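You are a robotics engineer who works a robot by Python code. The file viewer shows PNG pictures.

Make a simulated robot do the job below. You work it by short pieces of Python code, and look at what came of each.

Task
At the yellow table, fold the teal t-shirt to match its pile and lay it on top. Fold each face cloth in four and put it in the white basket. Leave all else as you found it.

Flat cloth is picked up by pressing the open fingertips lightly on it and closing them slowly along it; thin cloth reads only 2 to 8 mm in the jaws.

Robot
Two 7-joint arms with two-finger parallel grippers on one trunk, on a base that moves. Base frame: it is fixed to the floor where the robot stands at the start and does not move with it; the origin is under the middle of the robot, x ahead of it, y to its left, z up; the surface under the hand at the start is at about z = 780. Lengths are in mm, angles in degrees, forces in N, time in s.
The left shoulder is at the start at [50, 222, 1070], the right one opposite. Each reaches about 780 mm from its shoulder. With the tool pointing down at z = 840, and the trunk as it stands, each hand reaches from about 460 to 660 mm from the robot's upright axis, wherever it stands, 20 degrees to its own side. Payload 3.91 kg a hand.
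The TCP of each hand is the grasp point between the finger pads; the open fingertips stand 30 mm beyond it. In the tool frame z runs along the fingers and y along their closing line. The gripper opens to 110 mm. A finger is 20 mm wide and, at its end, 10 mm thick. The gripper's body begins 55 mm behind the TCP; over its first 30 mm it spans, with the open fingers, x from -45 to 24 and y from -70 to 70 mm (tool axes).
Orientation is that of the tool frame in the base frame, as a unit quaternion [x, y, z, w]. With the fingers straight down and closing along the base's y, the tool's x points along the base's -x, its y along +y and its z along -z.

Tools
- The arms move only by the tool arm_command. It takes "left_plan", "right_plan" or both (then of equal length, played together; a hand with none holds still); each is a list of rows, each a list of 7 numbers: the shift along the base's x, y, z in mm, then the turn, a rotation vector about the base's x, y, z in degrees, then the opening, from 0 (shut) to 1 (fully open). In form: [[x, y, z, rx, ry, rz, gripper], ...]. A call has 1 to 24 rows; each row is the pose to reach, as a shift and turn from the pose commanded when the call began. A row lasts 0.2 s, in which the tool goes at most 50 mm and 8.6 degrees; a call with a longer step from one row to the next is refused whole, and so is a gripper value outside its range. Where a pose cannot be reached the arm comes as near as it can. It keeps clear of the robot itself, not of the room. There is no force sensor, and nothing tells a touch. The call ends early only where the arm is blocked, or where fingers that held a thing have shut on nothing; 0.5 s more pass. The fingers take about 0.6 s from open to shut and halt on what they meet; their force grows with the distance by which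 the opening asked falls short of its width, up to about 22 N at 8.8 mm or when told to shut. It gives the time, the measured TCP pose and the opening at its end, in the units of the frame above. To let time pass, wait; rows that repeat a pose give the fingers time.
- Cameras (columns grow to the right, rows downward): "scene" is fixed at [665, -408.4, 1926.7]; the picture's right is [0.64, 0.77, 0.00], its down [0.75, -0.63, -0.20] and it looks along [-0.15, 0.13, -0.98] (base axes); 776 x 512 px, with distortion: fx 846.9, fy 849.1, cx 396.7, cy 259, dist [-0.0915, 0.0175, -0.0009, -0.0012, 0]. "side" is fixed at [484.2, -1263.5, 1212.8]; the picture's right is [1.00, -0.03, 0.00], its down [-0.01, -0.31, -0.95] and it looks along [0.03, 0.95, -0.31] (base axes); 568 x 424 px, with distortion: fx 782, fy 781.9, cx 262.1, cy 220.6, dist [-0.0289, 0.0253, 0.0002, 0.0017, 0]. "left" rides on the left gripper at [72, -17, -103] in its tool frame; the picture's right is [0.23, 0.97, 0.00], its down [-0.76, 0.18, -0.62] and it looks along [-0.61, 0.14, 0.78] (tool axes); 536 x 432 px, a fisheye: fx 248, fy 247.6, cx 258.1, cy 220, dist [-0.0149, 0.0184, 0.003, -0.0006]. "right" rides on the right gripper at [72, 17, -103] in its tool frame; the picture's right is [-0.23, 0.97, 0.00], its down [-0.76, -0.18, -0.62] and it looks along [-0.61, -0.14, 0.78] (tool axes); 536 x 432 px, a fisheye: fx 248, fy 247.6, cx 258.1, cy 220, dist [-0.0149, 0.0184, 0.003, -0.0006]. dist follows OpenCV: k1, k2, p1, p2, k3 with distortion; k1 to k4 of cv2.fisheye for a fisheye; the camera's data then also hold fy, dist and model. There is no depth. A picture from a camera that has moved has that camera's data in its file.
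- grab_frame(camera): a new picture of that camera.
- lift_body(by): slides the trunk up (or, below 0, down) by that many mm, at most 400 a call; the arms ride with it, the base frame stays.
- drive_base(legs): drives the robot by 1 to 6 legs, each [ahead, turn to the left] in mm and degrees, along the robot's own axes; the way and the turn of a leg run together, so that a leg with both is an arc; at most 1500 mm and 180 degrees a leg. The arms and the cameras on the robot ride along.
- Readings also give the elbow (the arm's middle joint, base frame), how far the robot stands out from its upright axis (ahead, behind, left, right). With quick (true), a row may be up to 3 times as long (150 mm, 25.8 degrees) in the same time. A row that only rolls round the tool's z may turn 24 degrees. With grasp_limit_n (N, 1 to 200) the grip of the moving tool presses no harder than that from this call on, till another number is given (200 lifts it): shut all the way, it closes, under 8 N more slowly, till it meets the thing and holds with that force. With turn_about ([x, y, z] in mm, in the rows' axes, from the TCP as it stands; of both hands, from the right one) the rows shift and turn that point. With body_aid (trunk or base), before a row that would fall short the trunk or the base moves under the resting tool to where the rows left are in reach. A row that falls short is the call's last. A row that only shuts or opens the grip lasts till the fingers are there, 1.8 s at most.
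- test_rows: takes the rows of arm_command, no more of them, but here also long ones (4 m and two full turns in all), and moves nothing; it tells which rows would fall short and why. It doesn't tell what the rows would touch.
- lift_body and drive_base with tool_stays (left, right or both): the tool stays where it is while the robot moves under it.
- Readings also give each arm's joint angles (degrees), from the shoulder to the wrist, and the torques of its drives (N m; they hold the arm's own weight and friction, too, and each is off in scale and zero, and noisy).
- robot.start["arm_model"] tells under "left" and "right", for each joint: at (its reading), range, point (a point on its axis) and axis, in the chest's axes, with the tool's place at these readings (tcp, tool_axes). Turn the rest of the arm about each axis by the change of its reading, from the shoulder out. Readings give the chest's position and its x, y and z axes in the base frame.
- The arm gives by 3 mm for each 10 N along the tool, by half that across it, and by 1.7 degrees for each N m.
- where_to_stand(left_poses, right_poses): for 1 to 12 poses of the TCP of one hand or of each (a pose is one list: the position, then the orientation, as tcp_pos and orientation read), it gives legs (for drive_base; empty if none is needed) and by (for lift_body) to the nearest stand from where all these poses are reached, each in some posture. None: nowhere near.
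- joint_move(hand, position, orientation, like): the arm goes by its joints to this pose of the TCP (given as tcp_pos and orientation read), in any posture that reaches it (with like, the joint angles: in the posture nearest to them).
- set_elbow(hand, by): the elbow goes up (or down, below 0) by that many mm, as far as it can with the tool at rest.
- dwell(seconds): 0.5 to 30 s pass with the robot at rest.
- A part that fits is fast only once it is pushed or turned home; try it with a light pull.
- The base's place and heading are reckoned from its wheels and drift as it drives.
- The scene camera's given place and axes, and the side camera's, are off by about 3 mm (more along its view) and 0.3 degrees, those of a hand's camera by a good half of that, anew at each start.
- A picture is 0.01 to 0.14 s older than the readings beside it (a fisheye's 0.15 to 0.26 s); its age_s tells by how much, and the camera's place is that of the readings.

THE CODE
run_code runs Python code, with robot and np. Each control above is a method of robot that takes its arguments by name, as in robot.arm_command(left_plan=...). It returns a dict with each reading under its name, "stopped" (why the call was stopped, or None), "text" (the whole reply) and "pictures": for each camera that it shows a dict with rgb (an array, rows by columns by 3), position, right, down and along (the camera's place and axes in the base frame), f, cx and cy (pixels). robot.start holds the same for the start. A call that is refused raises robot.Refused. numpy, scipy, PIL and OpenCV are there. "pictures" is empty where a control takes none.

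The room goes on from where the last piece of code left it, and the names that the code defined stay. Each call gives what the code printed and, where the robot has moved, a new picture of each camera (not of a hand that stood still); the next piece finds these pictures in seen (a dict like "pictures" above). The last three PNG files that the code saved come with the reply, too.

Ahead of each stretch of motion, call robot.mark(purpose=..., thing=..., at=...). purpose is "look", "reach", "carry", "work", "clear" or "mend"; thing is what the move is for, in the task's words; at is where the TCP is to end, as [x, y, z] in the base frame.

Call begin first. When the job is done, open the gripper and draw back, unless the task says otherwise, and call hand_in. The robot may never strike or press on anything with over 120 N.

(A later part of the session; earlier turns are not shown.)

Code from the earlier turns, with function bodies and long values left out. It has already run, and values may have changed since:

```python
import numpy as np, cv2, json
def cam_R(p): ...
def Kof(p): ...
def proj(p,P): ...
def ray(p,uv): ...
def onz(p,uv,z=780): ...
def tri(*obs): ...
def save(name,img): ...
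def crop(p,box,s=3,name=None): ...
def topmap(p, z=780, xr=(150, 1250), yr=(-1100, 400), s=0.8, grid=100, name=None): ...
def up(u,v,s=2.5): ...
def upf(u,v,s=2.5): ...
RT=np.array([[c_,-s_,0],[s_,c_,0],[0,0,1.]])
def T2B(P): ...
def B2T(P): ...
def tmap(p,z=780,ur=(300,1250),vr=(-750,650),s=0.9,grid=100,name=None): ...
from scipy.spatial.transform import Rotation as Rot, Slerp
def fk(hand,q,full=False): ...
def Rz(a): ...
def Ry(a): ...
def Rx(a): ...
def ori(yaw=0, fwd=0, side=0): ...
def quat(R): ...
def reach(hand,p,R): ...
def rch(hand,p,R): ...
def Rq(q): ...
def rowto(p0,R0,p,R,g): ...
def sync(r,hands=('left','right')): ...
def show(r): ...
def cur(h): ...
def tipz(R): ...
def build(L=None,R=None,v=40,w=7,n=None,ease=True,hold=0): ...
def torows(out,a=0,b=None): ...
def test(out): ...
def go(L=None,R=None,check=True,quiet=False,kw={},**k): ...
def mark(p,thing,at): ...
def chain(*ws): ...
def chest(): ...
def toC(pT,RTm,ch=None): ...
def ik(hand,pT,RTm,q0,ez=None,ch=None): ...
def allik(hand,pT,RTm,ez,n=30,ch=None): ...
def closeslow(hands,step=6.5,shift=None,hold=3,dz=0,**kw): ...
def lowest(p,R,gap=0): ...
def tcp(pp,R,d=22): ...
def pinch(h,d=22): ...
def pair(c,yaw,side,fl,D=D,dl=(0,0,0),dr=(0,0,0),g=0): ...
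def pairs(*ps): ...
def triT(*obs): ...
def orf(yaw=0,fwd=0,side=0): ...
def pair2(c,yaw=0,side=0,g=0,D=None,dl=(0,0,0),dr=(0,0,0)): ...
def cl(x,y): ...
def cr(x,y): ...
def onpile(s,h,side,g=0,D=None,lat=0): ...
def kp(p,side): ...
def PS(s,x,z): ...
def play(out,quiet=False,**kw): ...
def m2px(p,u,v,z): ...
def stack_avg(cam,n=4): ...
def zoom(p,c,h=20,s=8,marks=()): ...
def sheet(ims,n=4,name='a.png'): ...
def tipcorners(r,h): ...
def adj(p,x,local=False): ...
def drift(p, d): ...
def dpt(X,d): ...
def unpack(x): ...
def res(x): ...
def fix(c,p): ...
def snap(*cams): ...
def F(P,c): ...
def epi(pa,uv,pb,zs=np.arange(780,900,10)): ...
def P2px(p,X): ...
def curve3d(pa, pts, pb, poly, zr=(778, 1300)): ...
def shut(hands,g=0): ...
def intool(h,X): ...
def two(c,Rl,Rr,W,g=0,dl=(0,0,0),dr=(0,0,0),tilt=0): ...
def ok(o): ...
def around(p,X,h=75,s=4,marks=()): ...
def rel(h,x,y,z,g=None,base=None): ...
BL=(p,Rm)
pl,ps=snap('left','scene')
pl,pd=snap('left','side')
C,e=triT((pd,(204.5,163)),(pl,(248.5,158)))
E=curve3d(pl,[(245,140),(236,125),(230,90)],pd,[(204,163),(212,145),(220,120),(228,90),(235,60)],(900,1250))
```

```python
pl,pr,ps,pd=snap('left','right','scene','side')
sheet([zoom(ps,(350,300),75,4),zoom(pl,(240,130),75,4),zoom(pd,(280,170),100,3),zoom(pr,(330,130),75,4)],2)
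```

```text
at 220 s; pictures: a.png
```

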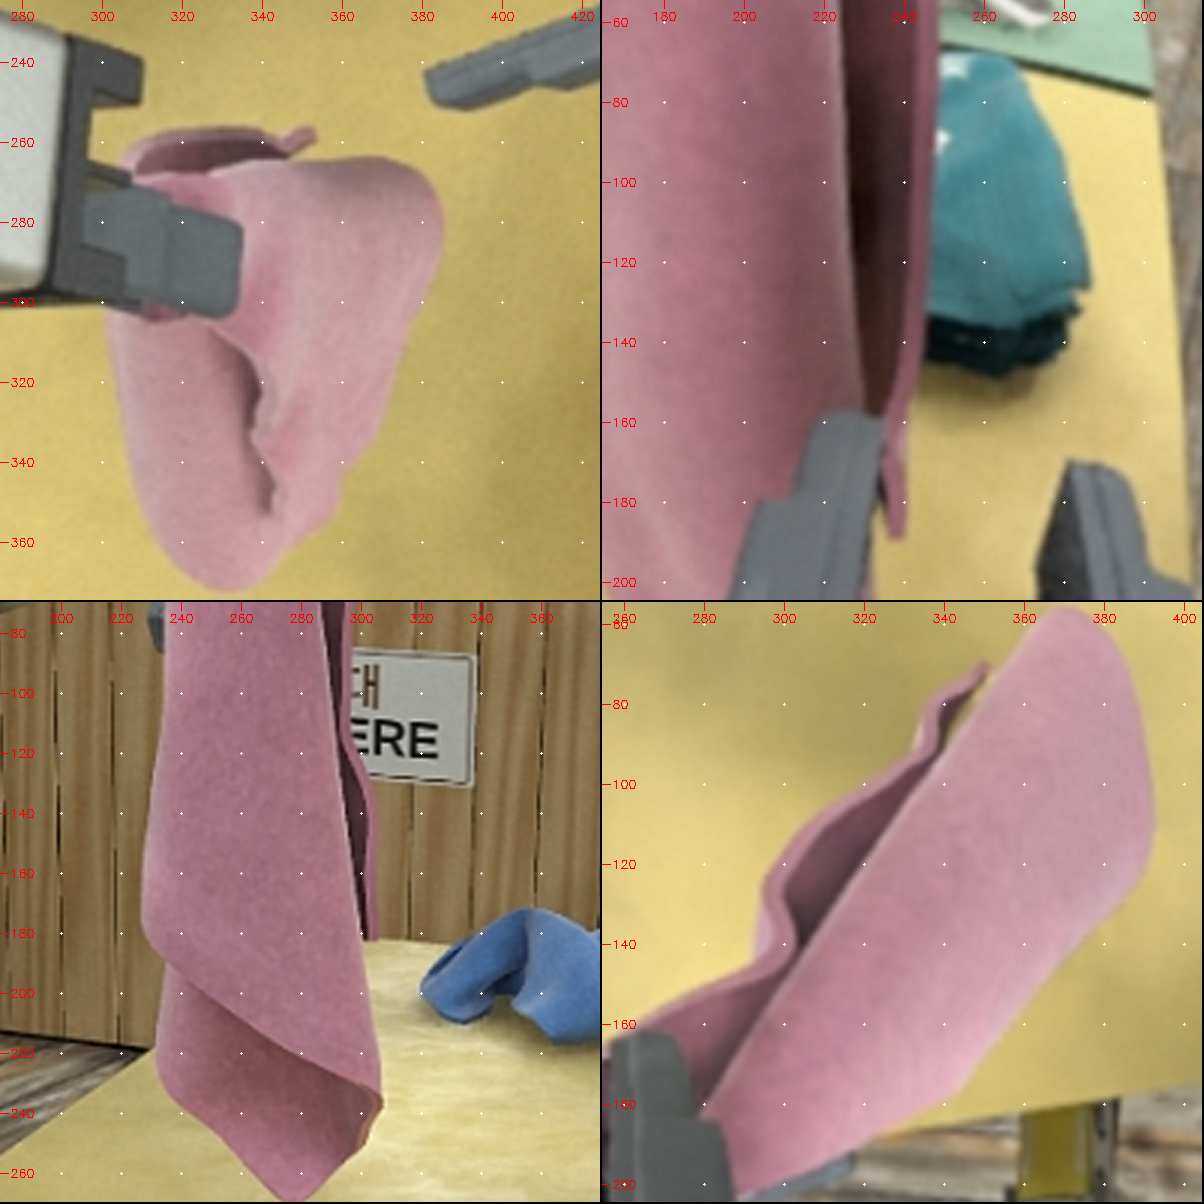

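```python
import time, inspect
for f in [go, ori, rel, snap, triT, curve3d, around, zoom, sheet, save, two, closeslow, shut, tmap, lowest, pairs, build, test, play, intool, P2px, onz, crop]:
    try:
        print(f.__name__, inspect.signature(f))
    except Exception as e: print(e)
P=snap('left','right','scene','side')
print(type(P))
print(cur('left'),cur('right'))
```

```text
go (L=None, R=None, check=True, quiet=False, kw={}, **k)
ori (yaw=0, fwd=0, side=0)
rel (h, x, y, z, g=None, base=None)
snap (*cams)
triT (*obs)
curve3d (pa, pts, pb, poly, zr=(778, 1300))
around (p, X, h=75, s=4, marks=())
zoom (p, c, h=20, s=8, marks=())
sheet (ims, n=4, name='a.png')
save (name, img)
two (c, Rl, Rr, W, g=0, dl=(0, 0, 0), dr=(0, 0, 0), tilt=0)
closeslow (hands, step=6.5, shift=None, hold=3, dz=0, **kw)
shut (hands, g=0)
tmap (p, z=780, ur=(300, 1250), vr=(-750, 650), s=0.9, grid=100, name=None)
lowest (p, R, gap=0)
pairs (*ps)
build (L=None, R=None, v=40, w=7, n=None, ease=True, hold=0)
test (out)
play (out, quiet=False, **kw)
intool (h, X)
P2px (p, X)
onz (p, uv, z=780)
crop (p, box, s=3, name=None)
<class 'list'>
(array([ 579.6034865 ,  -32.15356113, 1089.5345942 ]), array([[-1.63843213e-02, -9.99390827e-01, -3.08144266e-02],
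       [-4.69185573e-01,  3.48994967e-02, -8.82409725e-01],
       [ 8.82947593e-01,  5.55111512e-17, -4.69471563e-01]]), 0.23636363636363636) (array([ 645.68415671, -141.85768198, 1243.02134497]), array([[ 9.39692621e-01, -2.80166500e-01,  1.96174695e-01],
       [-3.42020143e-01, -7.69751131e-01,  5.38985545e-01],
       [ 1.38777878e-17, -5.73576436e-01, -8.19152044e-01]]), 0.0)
at 222 s; pictures: none, as the robot has not moved
```

```python
pl,pr,ps,pd=P
from PIL import Image
import cv2
def up(im,s=2): return cv2.resize(im,None,fx=s,fy=s,interpolation=cv2.INTER_CUBIC)
Image.fromarray(np.hstack([up(pl['rgb'],1.6),up(pr['rgb'],1.6)])).save('a.png')
Image.fromarray(up(ps['rgb'],1.8)).save('b.png')
Image.fromarray(up(pd['rgb'],2)).save('c.png')
```

```text
at 222 s; pictures: a.png, b.png, c.png
```

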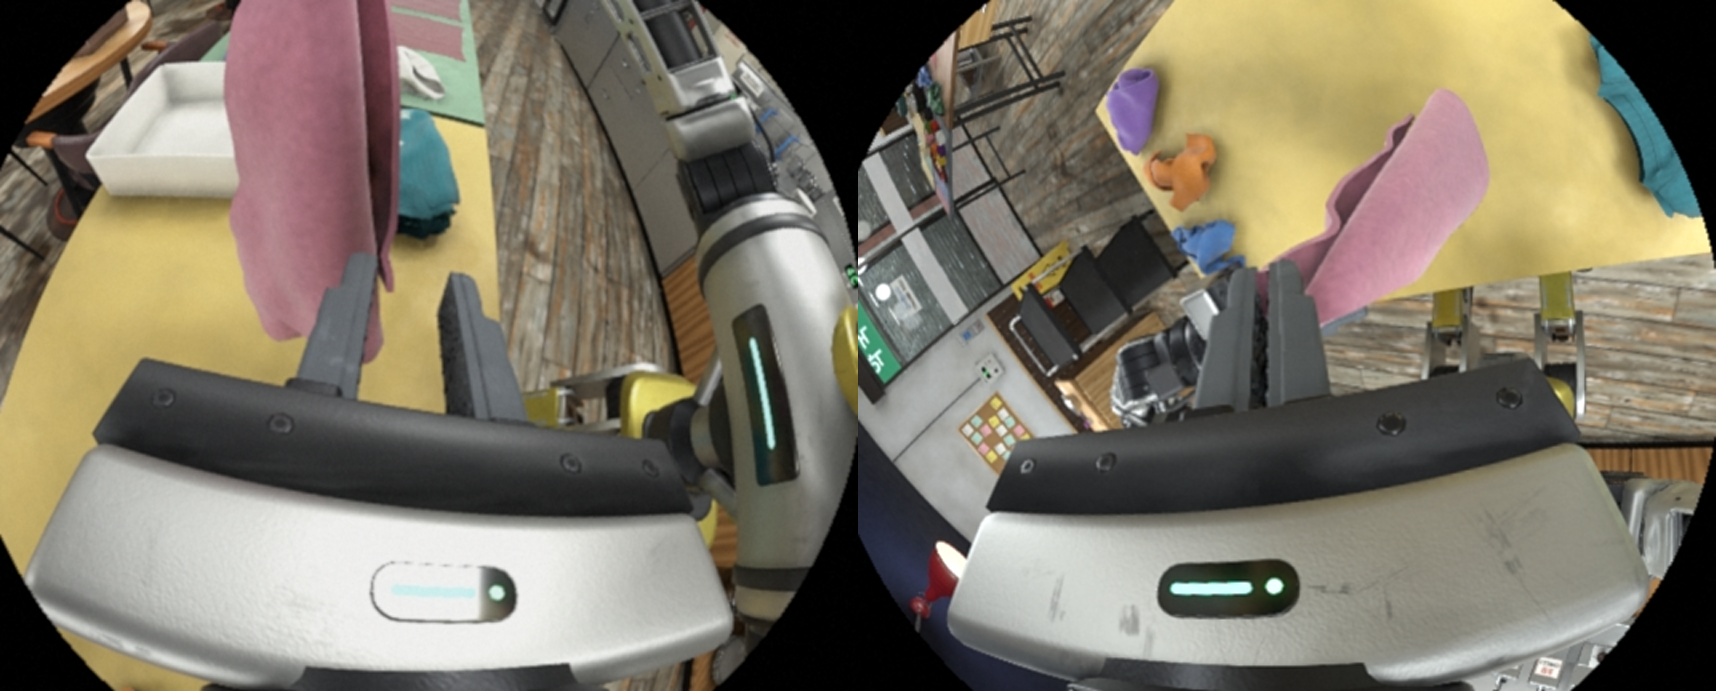

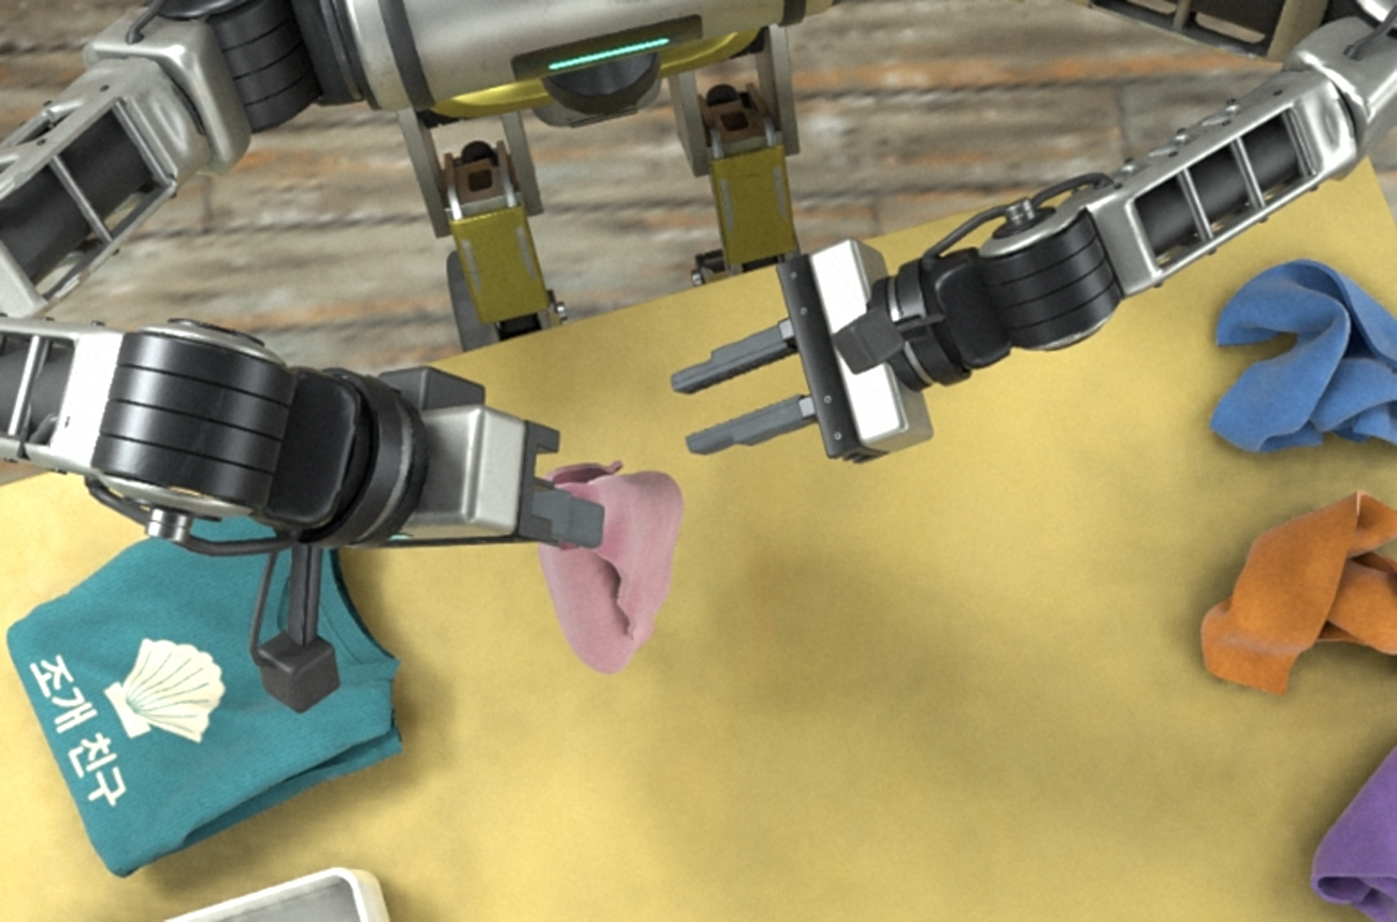

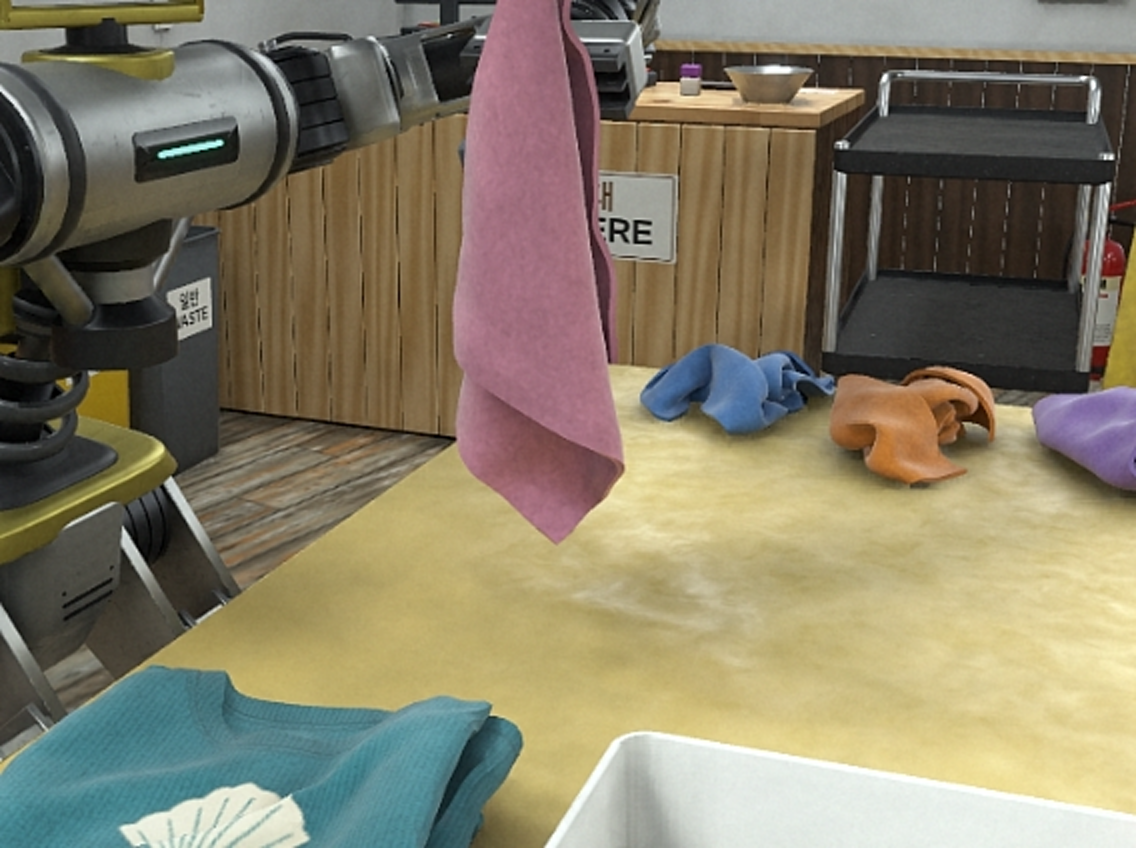

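```python
print(pl.keys())
def enh(im,g=0.7): return (255*(im/255.)**g).astype('u1')
a=enh(zoom(pl,(230,110),110,4)); b=enh(zoom(ps,(340,290),55,8))
sheet([a,b],2)
for z in (1100,1070,1040,1010):
    for v in (-100,-120):
        print(z,v,[tuple(P2px(pl,[u,v,z])[0].round(0)) for u in (585,595,605)])
```

```text
dict_keys(['position', 'right', 'down', 'along', 'f', 'cx', 'cy', 'fy', 'dist', 'model', 'age_s', 'rgb'])
1100 -100 [(np.float64(258.0), np.float64(103.0)), (np.float64(242.0), np.float64(100.0)), (np.float64(226.0), np.float64(97.0))]
1100 -120 [(np.float64(260.0), np.float64(85.0)), (np.float64(246.0), np.float64(83.0)), (np.float64(231.0), np.float64(80.0))]
1070 -100 [(np.float64(249.0), np.float64(133.0)), (np.float64(236.0), np.float64(131.0)), (np.float64(222.0), np.float64(129.0))]
1070 -120 [(np.float64(252.0), np.float64(115.0)), (np.float64(239.0), np.float64(113.0)), (np.float64(226.0), np.float64(111.0))]
1040 -100 [(np.float64(243.0), np.float64(158.0)), (np.float64(231.0), np.float64(155.0)), (np.float64(219.0), np.float64(154.0))]
1040 -120 [(np.float64(246.0), np.float64(140.0)), (np.float64(234.0), np.float64(138.0)), (np.float64(223.0), np.float64(136.0))]
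1010 -100 [(np.float64(238.0), np.float64(177.0)), (np.float64(228.0), np.float64(175.0)), (np.float64(217.0), np.float64(173.0))]
1010 -120 [(np.float64(241.0), np.float64(160.0)), (np.float64(230.0), np.float64(158.0)), (np.float64(220.0), np.float64(156.0))]
at 222 s; pictures: a.png
```

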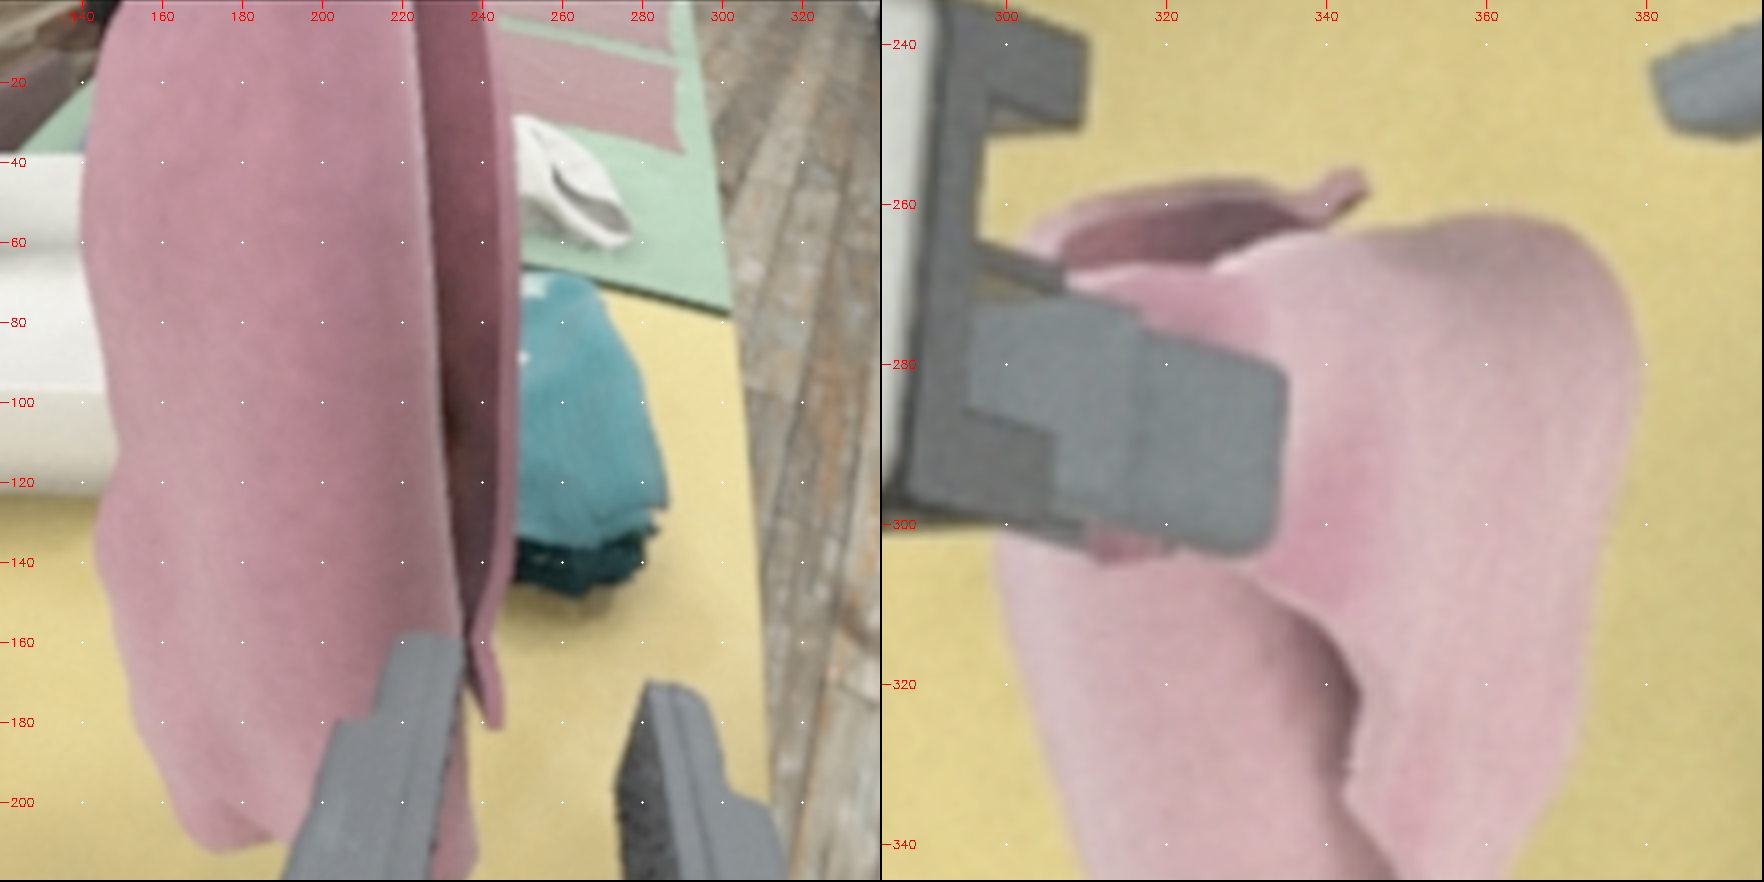

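```python
print(triT((pl,(244,180)),(ps,(344.5,257))))
print(triT((pl,(240,162)),(ps,(338,261))))
poly=[(304,266),(307,261),(315,259),(325,257.5),(332,258),(338,261),(341,259),(344,256.5)]
print(curve3d(pl,[(242,0),(245,30),(247,60),(247,90),(246,120),(244,145)],ps,poly,(950,1230)))
for uv in poly: print(uv,[onz(ps,[uv],z).round(0) for z in (1150,1100,1050)])
a=enh(zoom(pr,(300,130),110,4)); b=enh(zoom(pd,(270,130),130,3))
sheet([a,b],2)
```

```text
(array([ 577.3, -102.4, 1003.1]), [[1.5, -0.2], [0.6, 1.2]])
(array([ 583.9, -110.3, 1020.1]), [[2.2, -0.3], [0.9, 1.7]])
[[ 6.0680e+02 -1.1600e+02  1.1598e+03  1.0000e-01]
 [ 6.0210e+02 -1.1780e+02  1.1407e+03  1.0000e-01]
 [ 5.9720e+02 -1.1840e+02  1.1194e+03  1.0000e-01]
 [ 5.9300e+02 -1.1640e+02  1.0964e+03  1.0000e-01]
 [ 5.8890e+02 -1.1410e+02  1.0693e+03  1.0000e-01]
 [ 5.8630e+02 -1.0580e+02  1.0491e+03  0.0000e+00]]
(304, 266) [array([[ 497., -373., 1150.]]), array([[ 486., -371., 1100.]]), array([[ 475., -369., 1050.]])]
(307, 261) [array([[ 495., -368., 1150.]]), array([[ 484., -365., 1100.]]), array([[ 473., -363., 1050.]])]
(315, 259) [array([[ 499., -361., 1150.]]), array([[ 488., -358., 1100.]]), array([[ 477., -355., 1050.]])]
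(325, 257.5) [array([[ 504., -353., 1150.]]), array([[ 493., -349., 1100.]]), array([[ 482., -346., 1050.]])]
(332, 258) [array([[ 508., -348., 1150.]]), array([[ 498., -344., 1100.]]), array([[ 488., -340., 1050.]])]
(338, 261) [array([[ 514., -346., 1150.]]), array([[ 504., -342., 1100.]]), array([[ 494., -338., 1050.]])]
(341, 259) [array([[ 514., -342., 1150.]]), array([[ 505., -338., 1100.]]), array([[ 495., -334., 1050.]])]
(344, 256.5) [array([[ 514., -338., 1150.]]), array([[ 504., -334., 1100.]]), array([[ 495., -330., 1050.]])]
at 222 s; pictures: a.png
```

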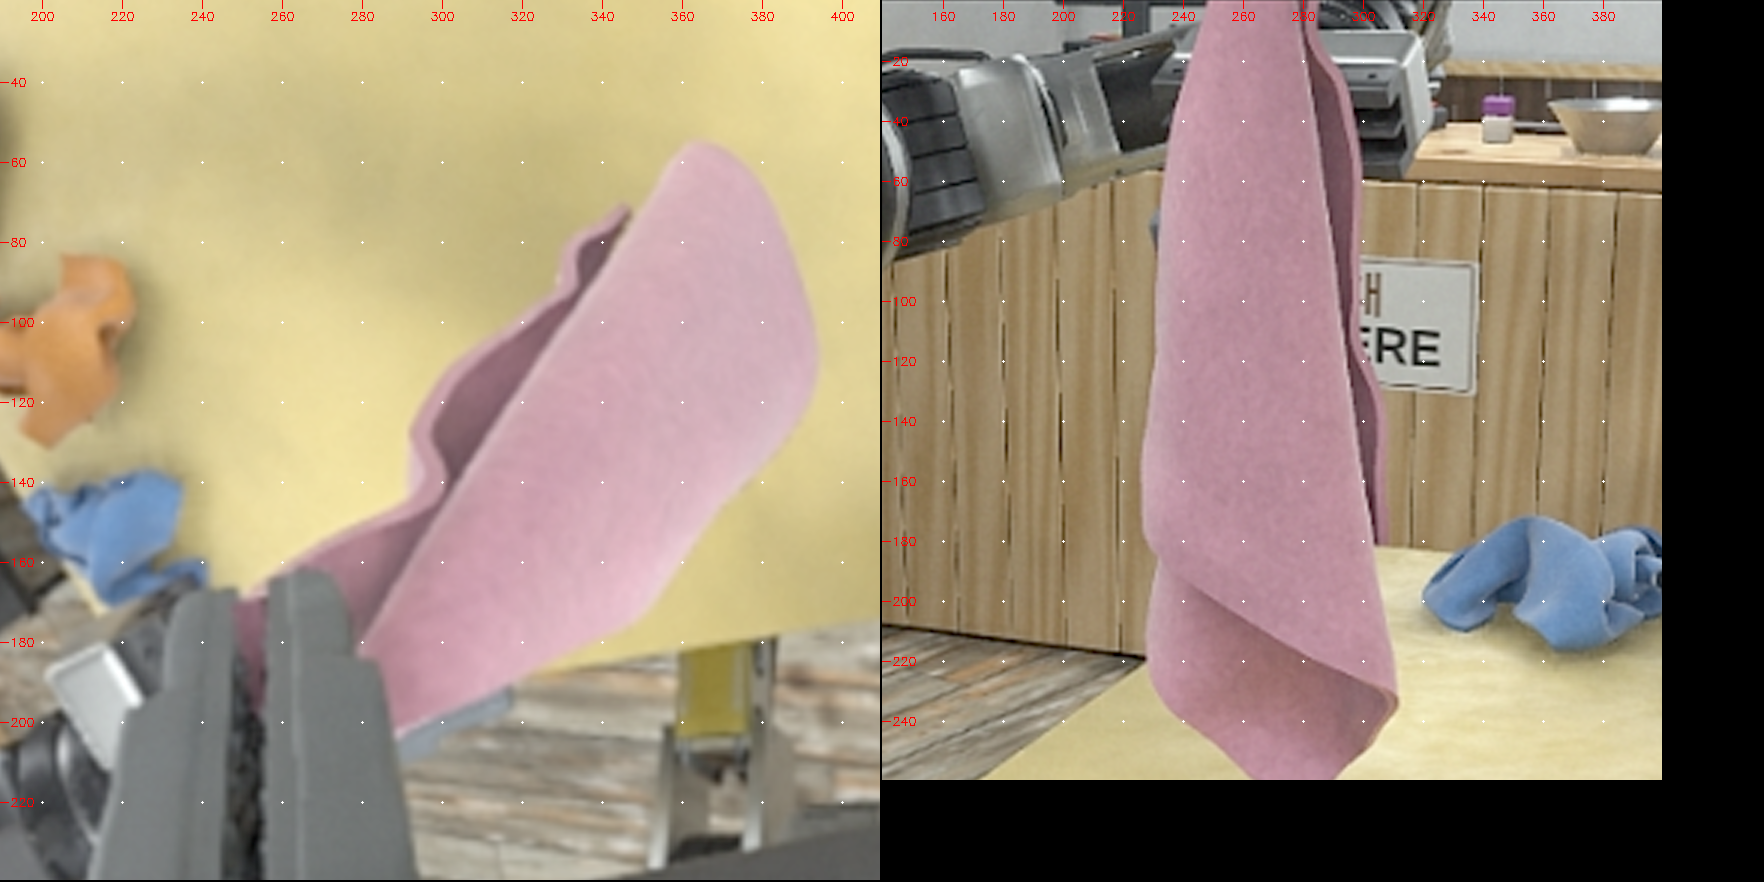

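```python
def atF(F,R,g,s=-1): return (np.array(F,float)-30*R[:,2]-s*g/2*R[:,1],R,g)
RL=ori(104,-62,0)
mark('reach','pink face cloth',atF((589,-100,1088),RL,26)[0])
go(L=[atF((589,-100,1088),RL,26)],v=25,w=5)
pl0=pl
pl,ps=snap('left','scene')
a=enh(zoom(pl,(250,120),110,4)); b=enh(zoom(ps,(340,275),55,8))
sheet([a,b],2)
```

```text
5 rows: every row is in reach
t=223.8 stopped=None
left: T[ 569.5  -77.5 1102.1] err[-0.4 -0.   0. ] z[ 0.21 -0.86 -0.47] y[-0.97 -0.24 -0.  ] gap 25.8 q[129.9, 43.8, -104.9, 129.8, -73.9, 21.8, 16.0] elb[ 474.  368. 1214.] tq[9.91, -2.1, 5.29, -2.83, -0.2, -0.58, -0.06]
right: T[ 645.1 -142.1 1242.8] err[-0.6 -0.2 -0.2] z[ 0.19  0.54 -0.82] y[-0.28 -0.77 -0.57] gap 2.9 q[125.7, 35.9, -76.5, 82.2, 126.6, -91.3, -100.1] elb[ 471. -428. 1223.] tq[11.38, -1.25, 4.69, -2.37, 0.12, 0.66, -0.12]
base T[234.7 -39.9] hd -2.2 chest z 1071.9
at 224 s; pictures: scene, left, side, a.png
```

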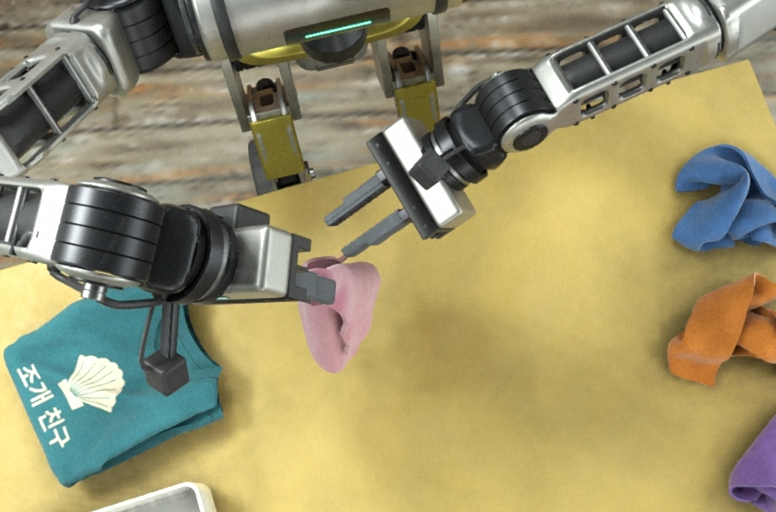

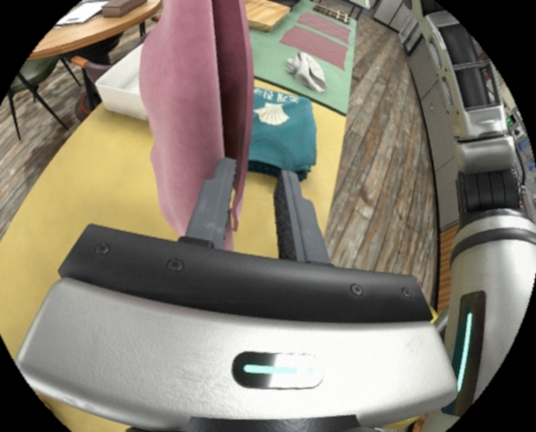

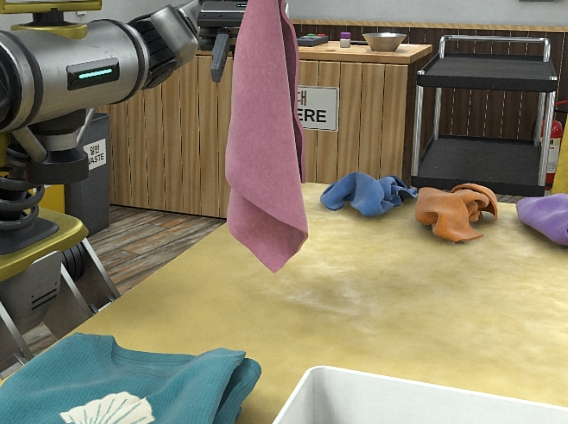

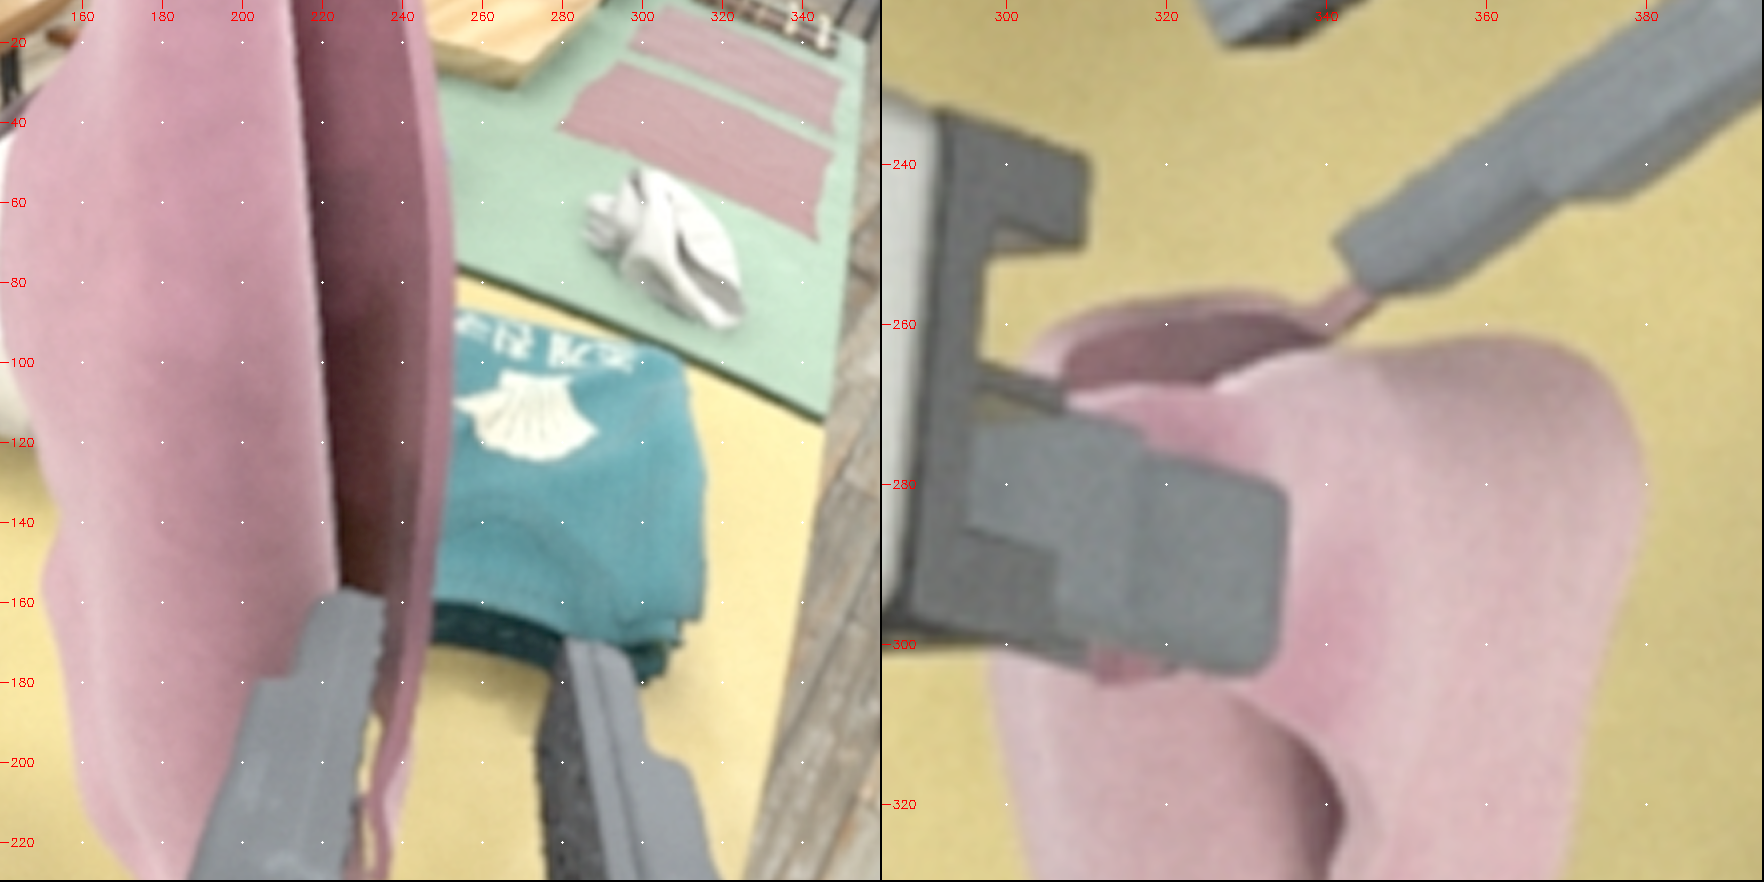

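```python
polyN=[(243,0),(248,30),(250,60),(250,90),(248,120),(245,150),(242,180),(238,195),(234,208),(235,225)]
poly0=[(242,0),(245,30),(247,60),(247,90),(246,120),(244,145),(240,162),(244,180)]
poly=[(304,264),(307,260),(315,258),(325,257),(332,257),(338,260),(341,259),(344,256.5)]
print(curve3d(pl,polyN[1:],pl0,poly0,(950,1200)))
print(curve3d(pl,polyN[1:],ps,poly,(950,1200)))
print(B2T(pl['position']))
p,Rm,g=cur('left')
for x in (-10,10):
  for y in (-13,-23):
    X=p+Rm@[x,y,30]; print(x,y,X.round(1),P2px(pl,X).round(1),P2px(ps,X).round(1))
for uv in [(223,150),(241,150),(220,100),(246,100)]:
    d=RT.T@ray(pl,[uv])[0]; c=B2T(pl['position'])
    print(uv,[(c+d*(v-c[1])/d[1]).round(1) for v in (-100,-115,-130)])
```

```text
[[ 6.1350e+02 -1.5440e+02  1.1541e+03  9.5000e+00]
 [ 6.0590e+02 -1.4560e+02  1.1393e+03  4.0000e-01]
 [ 6.0070e+02 -1.4170e+02  1.1205e+03  4.0000e-01]
 [ 5.9600e+02 -1.3590e+02  1.1008e+03  3.0000e-01]
 [ 5.9140e+02 -1.2820e+02  1.0797e+03  4.0000e-01]
 [ 5.8720e+02 -1.2520e+02  1.0466e+03  2.0000e-01]
 [ 5.8560e+02 -1.1560e+02  1.0384e+03  1.0000e-01]
 [ 5.8570e+02 -1.1330e+02  1.0180e+03  1.0000e-01]
 [ 5.7950e+02 -1.0550e+02  1.0015e+03  1.0000e-01]]
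[[ 6.0490e+02 -1.2670e+02  1.1663e+03  1.0000e-01]
 [ 6.0110e+02 -1.2790e+02  1.1496e+03  1.0000e-01]
 [ 5.9720e+02 -1.2720e+02  1.1315e+03  1.0000e-01]
 [ 5.9350e+02 -1.2380e+02  1.1124e+03  2.0000e-01]
 [ 5.8980e+02 -1.1930e+02  1.0905e+03  1.0000e-01]
 [ 5.8560e+02 -1.1470e+02  1.0630e+03  1.0000e-01]
 [ 5.8500e+02 -1.1150e+02  1.0458e+03  1.0000e-01]
 [ 5.8400e+02 -1.0260e+02  1.0400e+03  1.0000e+00]
 [ 5.7910e+02 -1.0170e+02  1.0107e+03  2.4000e+00]]
[ 570.98167116  -17.47094235 1214.35165262]
-10 -13 [ 587.9  -95.4 1079.2] [[231.3 188.3]] [[350.3 251. ]]
-10 -23 [ 597.6  -93.  1079.2] [[215.8 185.5]] [[355.1 259.3]]
10 -13 [ 590.1 -104.6 1096.8] [[237.1 160.2]] [[341.3 251.9]]
10 -23 [ 599.8 -102.1 1096.8] [[220.5 157.1]] [[346.2 260.3]]
(223, 150) [array([ 598.2, -100. , 1107. ]), array([ 603.1, -115. , 1087.4]), array([ 608.1, -130. , 1067.9])]
(241, 150) [array([ 588.3, -100. , 1112.7]), array([ 591.4, -115. , 1094.3]), array([ 594.6, -130. , 1075.8])]
(220, 100) [array([ 603.1, -100. , 1141.1]), array([ 609. , -115. , 1127.7]), array([ 614.8, -130. , 1114.4])]
(246, 100) [array([ 591.4, -100. , 1146.1]), array([ 595.1, -115. , 1133.7]), array([ 598.8, -130. , 1121.3])]
at 224 s; pictures: none, as the robot has not moved
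```

```python
mark('reach','pink face cloth',atF((587,-134,1008),RL,26)[0])
go(L=[atF((594,-128,1070),RL,26),atF((591,-135,1040),RL,26),atF((587,-135,1008),RL,26)],v=11,w=5)
pl,ps,pd=snap('left','scene','side')
a=enh(zoom(pl,(250,150),110,4)); b=enh(zoom(ps,(340,275),55,8))
sheet([a,b],2)
```

```text
11 rows: every row is in reach
t=226.2 stopped=None
left: T[ 567.8 -112.9 1022.2] err[-0.1 -0.5  0.1] z[ 0.22 -0.86 -0.46] y[-0.97 -0.24 -0.  ] gap 25.8 q[115.4, 35.6, -106.0, 132.1, -122.4, 21.6, 53.8] elb[ 526.  331. 1175.] tq[10.11, -0.23, 6.31, -1.14, -0.32, -0.12, -0.12]
right: T[ 645.1 -142.3 1242.8] err[-0.5 -0.4 -0.2] z[ 0.19  0.54 -0.82] y[-0.28 -0.77 -0.57] gap 2.9 q[125.8, 35.9, -76.5, 82.0, 126.6, -91.4, -100.2] elb[ 471. -428. 1223.] tq[11.06, -1.28, 4.76, -2.26, 0.13, 0.65, -0.15]
base T[234.7 -39.9] hd -2.2 chest z 1071.3
at 226 s; pictures: scene, left, side, a.png
```

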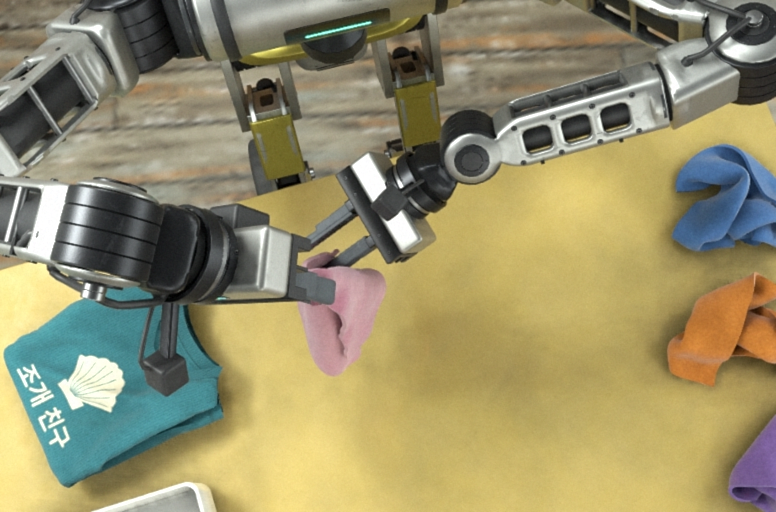

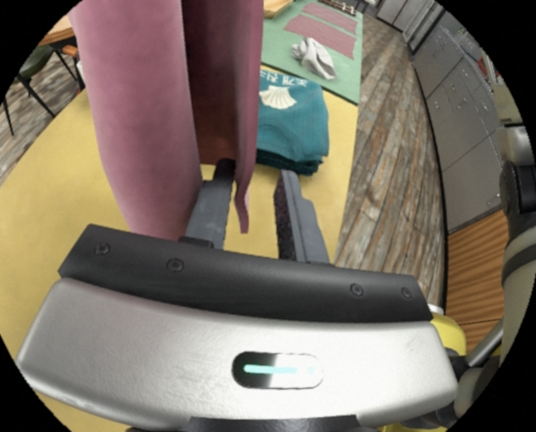

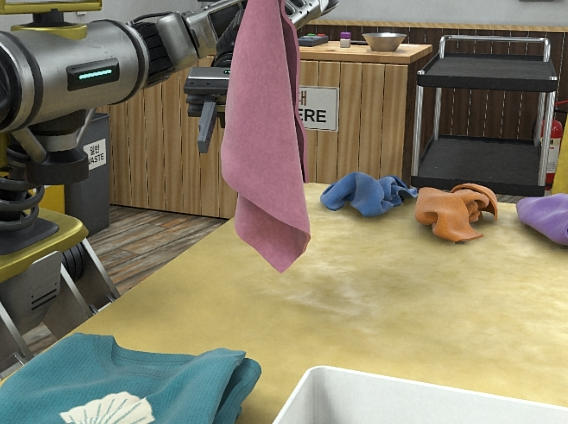

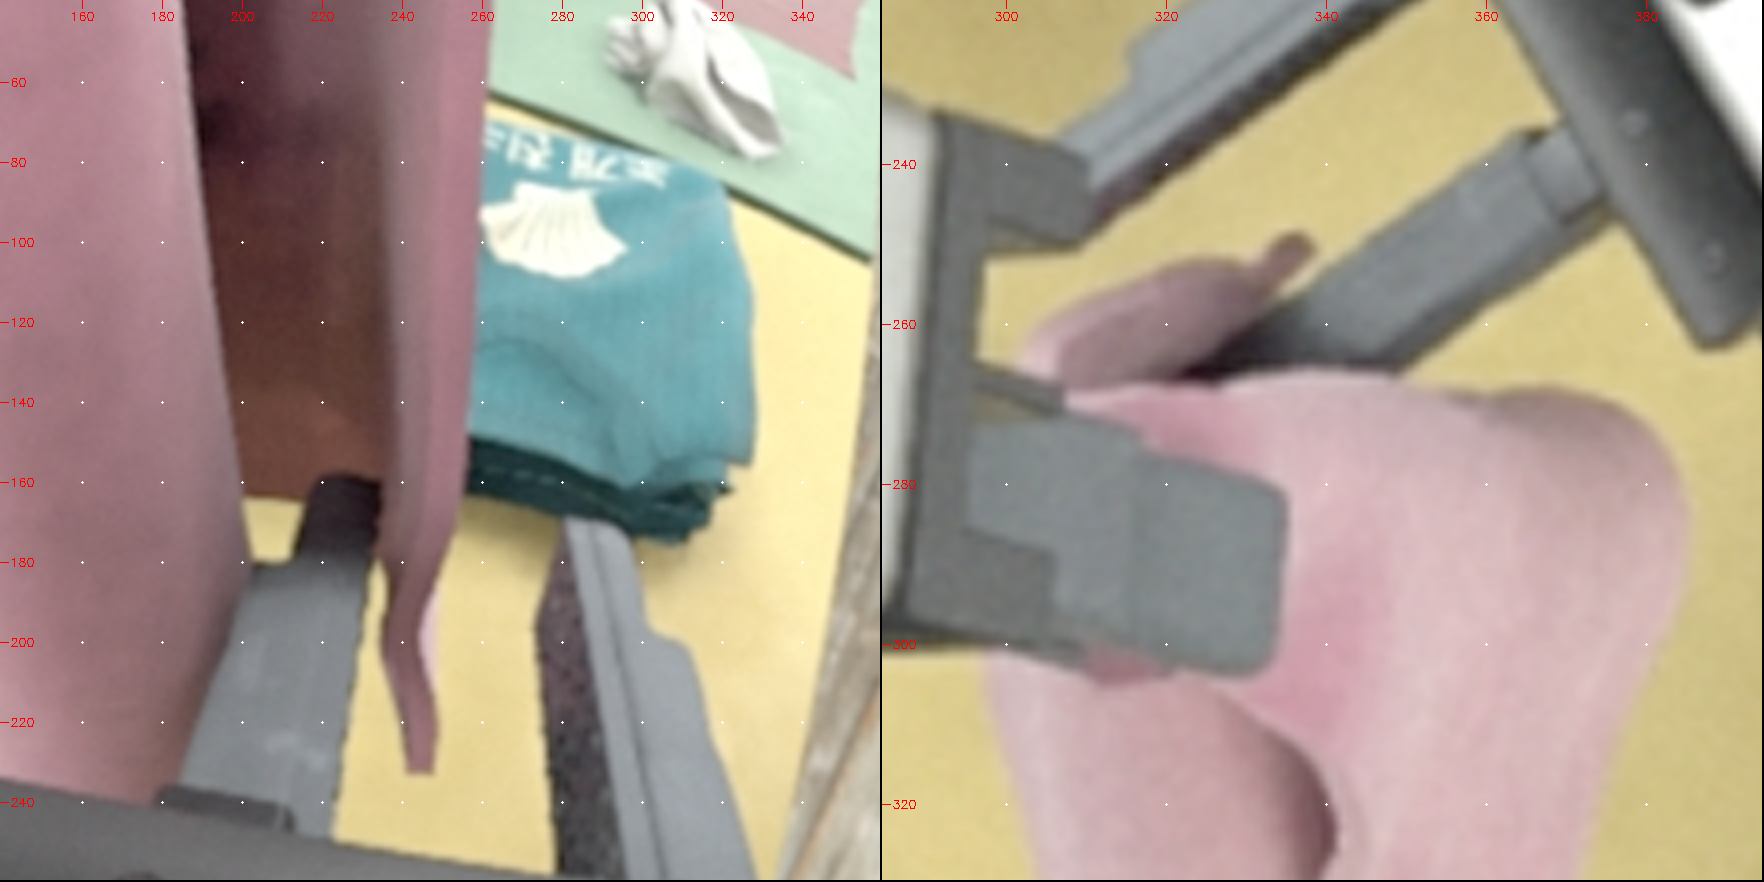

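```python
X=triT((pl,(244,232)),(ps,(336,250))); print(X,intool('left',X[0]))
X=triT((pl,(240,200)),(ps,(331,255))); print(X,intool('left',X[0]))
```

```text
(array([ 566.4, -108.7,  998.2]), [[3.7, -0.5], [1.4, 1.5]]) [[-23.    0.6   7.7]]
(array([ 575.1, -115.3, 1020.4]), [[3.8, -0.5], [1.3, 1.4]]) [[ 0.6 -6.2  4.8]]
at 226 s; pictures: none, as the robot has not moved
```

```python
p,Rm,g=cur('left')
closeslow(['left'],hold=0,shift={'left':Rm@np.array([-3,-5,3.])})
from scipy.spatial.transform import Slerp
def slerp(A,B,t): return Slerp([0,1],Rot.from_matrix([A,B]))(t).as_matrix()
def spread(c1,W,Rl1,Rr1,n=4,dip=18,axis=(0,1,0)):
    pl_,pr_=pinch('left'),pinch('right'); Rl0,Rr0=cur('left')[1],cur('right')[1]
    c0=(pl_+pr_)/2; d0=pl_-pr_; W0=np.linalg.norm(d0); d0=d0/W0; d1=np.array(axis,float); om=np.arccos(np.clip(d0@d1,-1,1))
    Ls,Rs=[],[]
    for t in np.linspace(0,1,n+1)[1:]:
        d=(np.sin((1-t)*om)*d0+np.sin(t*om)*d1)/np.sin(om); w=W0+(W-W0)*t-dip*np.sin(np.pi*t); c=c0+(np.array(c1)-c0)*t
        A,B=slerp(Rl0,Rl1,t),slerp(Rr0,Rr1,t)
        Ls.append((tcp(c+d*w/2,A),A,0)); Rs.append((tcp(c-d*w/2,B),B,0))
    return Ls,Rs
print(pinch('left'),pinch('right'),np.linalg.norm(pinch('left')-pinch('right')))
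for fl,fr,sd in [(-10,20,-15),(-15,25,-15),(-20,25,-20),(-10,20,-25)]:
    Ls,Rs=spread((620,-50,1100),225,Ry(sd)@ori(90,fl,0),Ry(sd)@ori(90,fr,0))
    print(fl,fr,sd,ok(build(Ls,Rs)),Ls[-1][1][:,2].round(2))
pl,=snap('left'); save('a.png',enh(zoom(pl,(250,150),110,4)))
```

```text
t=227.7 stopped=None
left: T[ 572.5 -112.3 1018.3] err[-0.6  0.1  0.3] z[ 0.22 -0.86 -0.46] y[-0.97 -0.24 -0.  ] gap 3.5 q[116.5, 35.2, -108.2, 131.3, -123.6, 19.7, 54.9] elb[ 524.  331. 1178.] tq[11.14, -0.5, 6.18, -1.5, -0.18, -0.13, -0.18]
right: T[ 645.2 -142.3 1242.7] err[-0.5 -0.5 -0.3] z[ 0.19  0.54 -0.82] y[-0.28 -0.77 -0.57] gap 2.9 q[125.8, 35.8, -76.5, 81.9, 126.6, -91.5, -100.2] elb[ 470. -427. 1222.] tq[11.53, -1.77, 4.84, -2.65, 0.14, 0.59, -0.16]
base T[234.7 -39.9] hd -2.2 chest z 1070.5
[ 577.82888606 -131.28519503 1007.69851504] [ 650. -130. 1225.] 228.97654198892937
-10 20 -15 (True, '11 rows: every row is in reach') [ 0.25 -0.17 -0.95]
-15 25 -15 (True, '11 rows: every row is in reach') [ 0.25 -0.26 -0.93]
-20 25 -20 (True, '11 rows: every row is in reach') [ 0.32 -0.34 -0.88]
-10 20 -25 (True, '11 rows: every row is in reach') [ 0.42 -0.17 -0.89]
at 228 s; pictures: scene, left, side, a.png
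```

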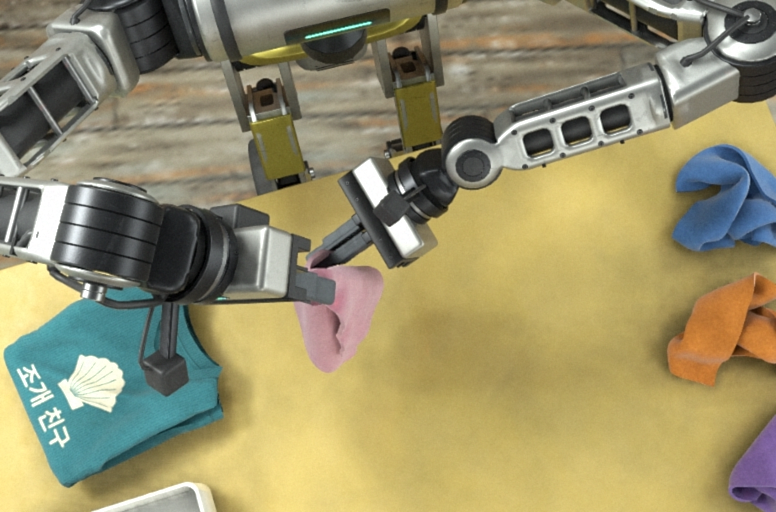

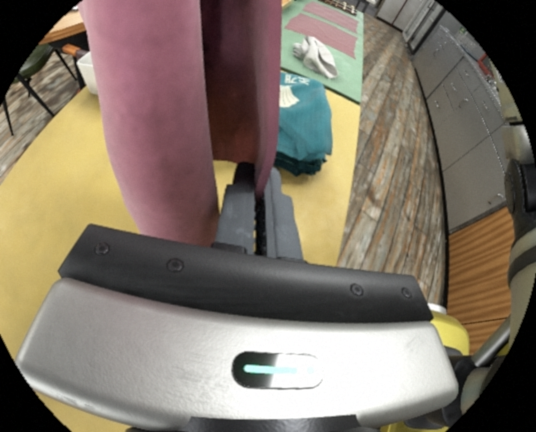

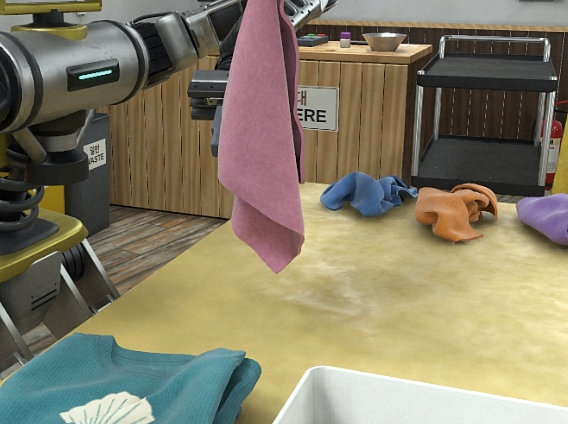

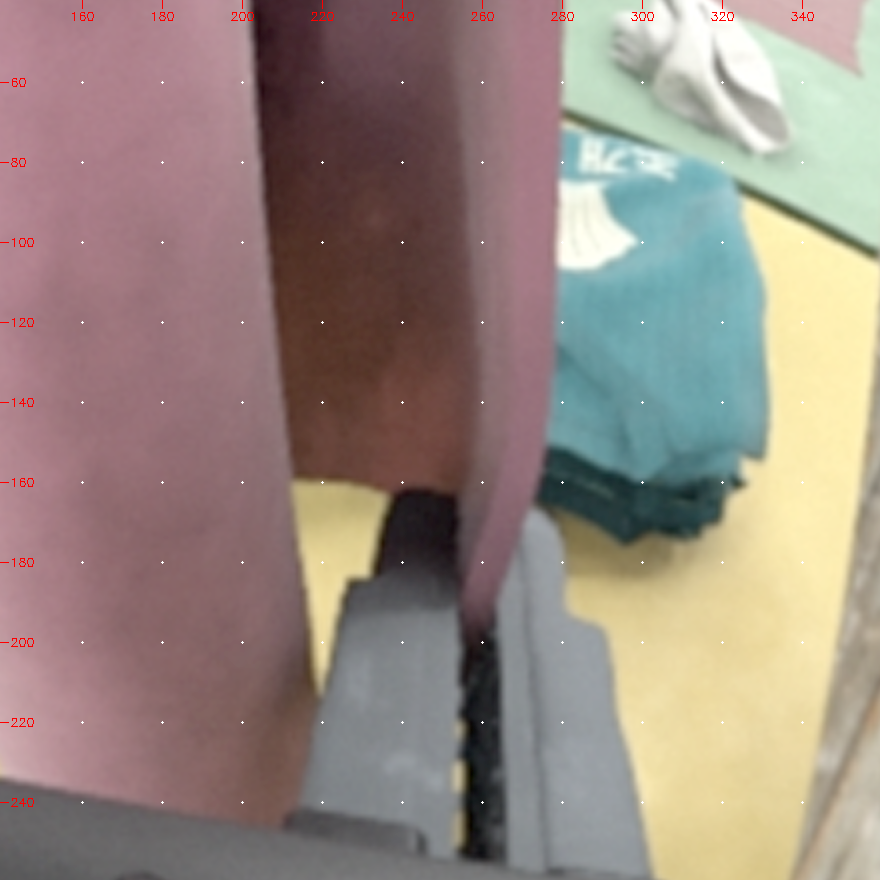

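```python
Rl0,Rr0=ori(90,-10,0),ori(90,20,0)
Ls,Rs=spread((600,-50,1085),228,Ry(-10)@Rl0,Ry(-10)@Rr0)
mark('work','pink face cloth',Ls[-1][0])
go(Ls,Rs,v=25,w=5,hold=2)
def look(name='a.png',s=1.6):
    global pl,pr,ps,pd
    pl,pr,ps,pd=snap('left','right','scene','side')
look()
```

```text
18 rows: every row is in reach
t=231.5 stopped=None
left: T[ 595.5   67.9 1106.7] err[-0.7  0.1  0.4] z[ 0.17 -0.18 -0.97] y[-0.98  0.   -0.17] gap 3.2 q[144.1, 41.5, -108.9, 112.2, -52.1, 80.5, -23.4] elb[ 438.  360. 1258.] tq[8.46, -2.14, 4.82, -2.98, -0.16, -0.04, -0.22]
right: T[ 596.3 -171.4 1105.5] err[-0.1  0.1  0.1] z[ 0.16  0.34 -0.93] y[-0.99 -0.   -0.17] gap 2.9 q[128.3, 49.0, -93.1, 111.9, 123.8, -81.9, -27.3] elb[ 433. -478. 1201.] tq[9.2, -2.43, 5.04, -3.33, 0.05, 0.38, -0.07]
base T[234.7 -39.9] hd -2.2 chest z 1071.3
at 232 s; pictures: scene, right, left, side
```

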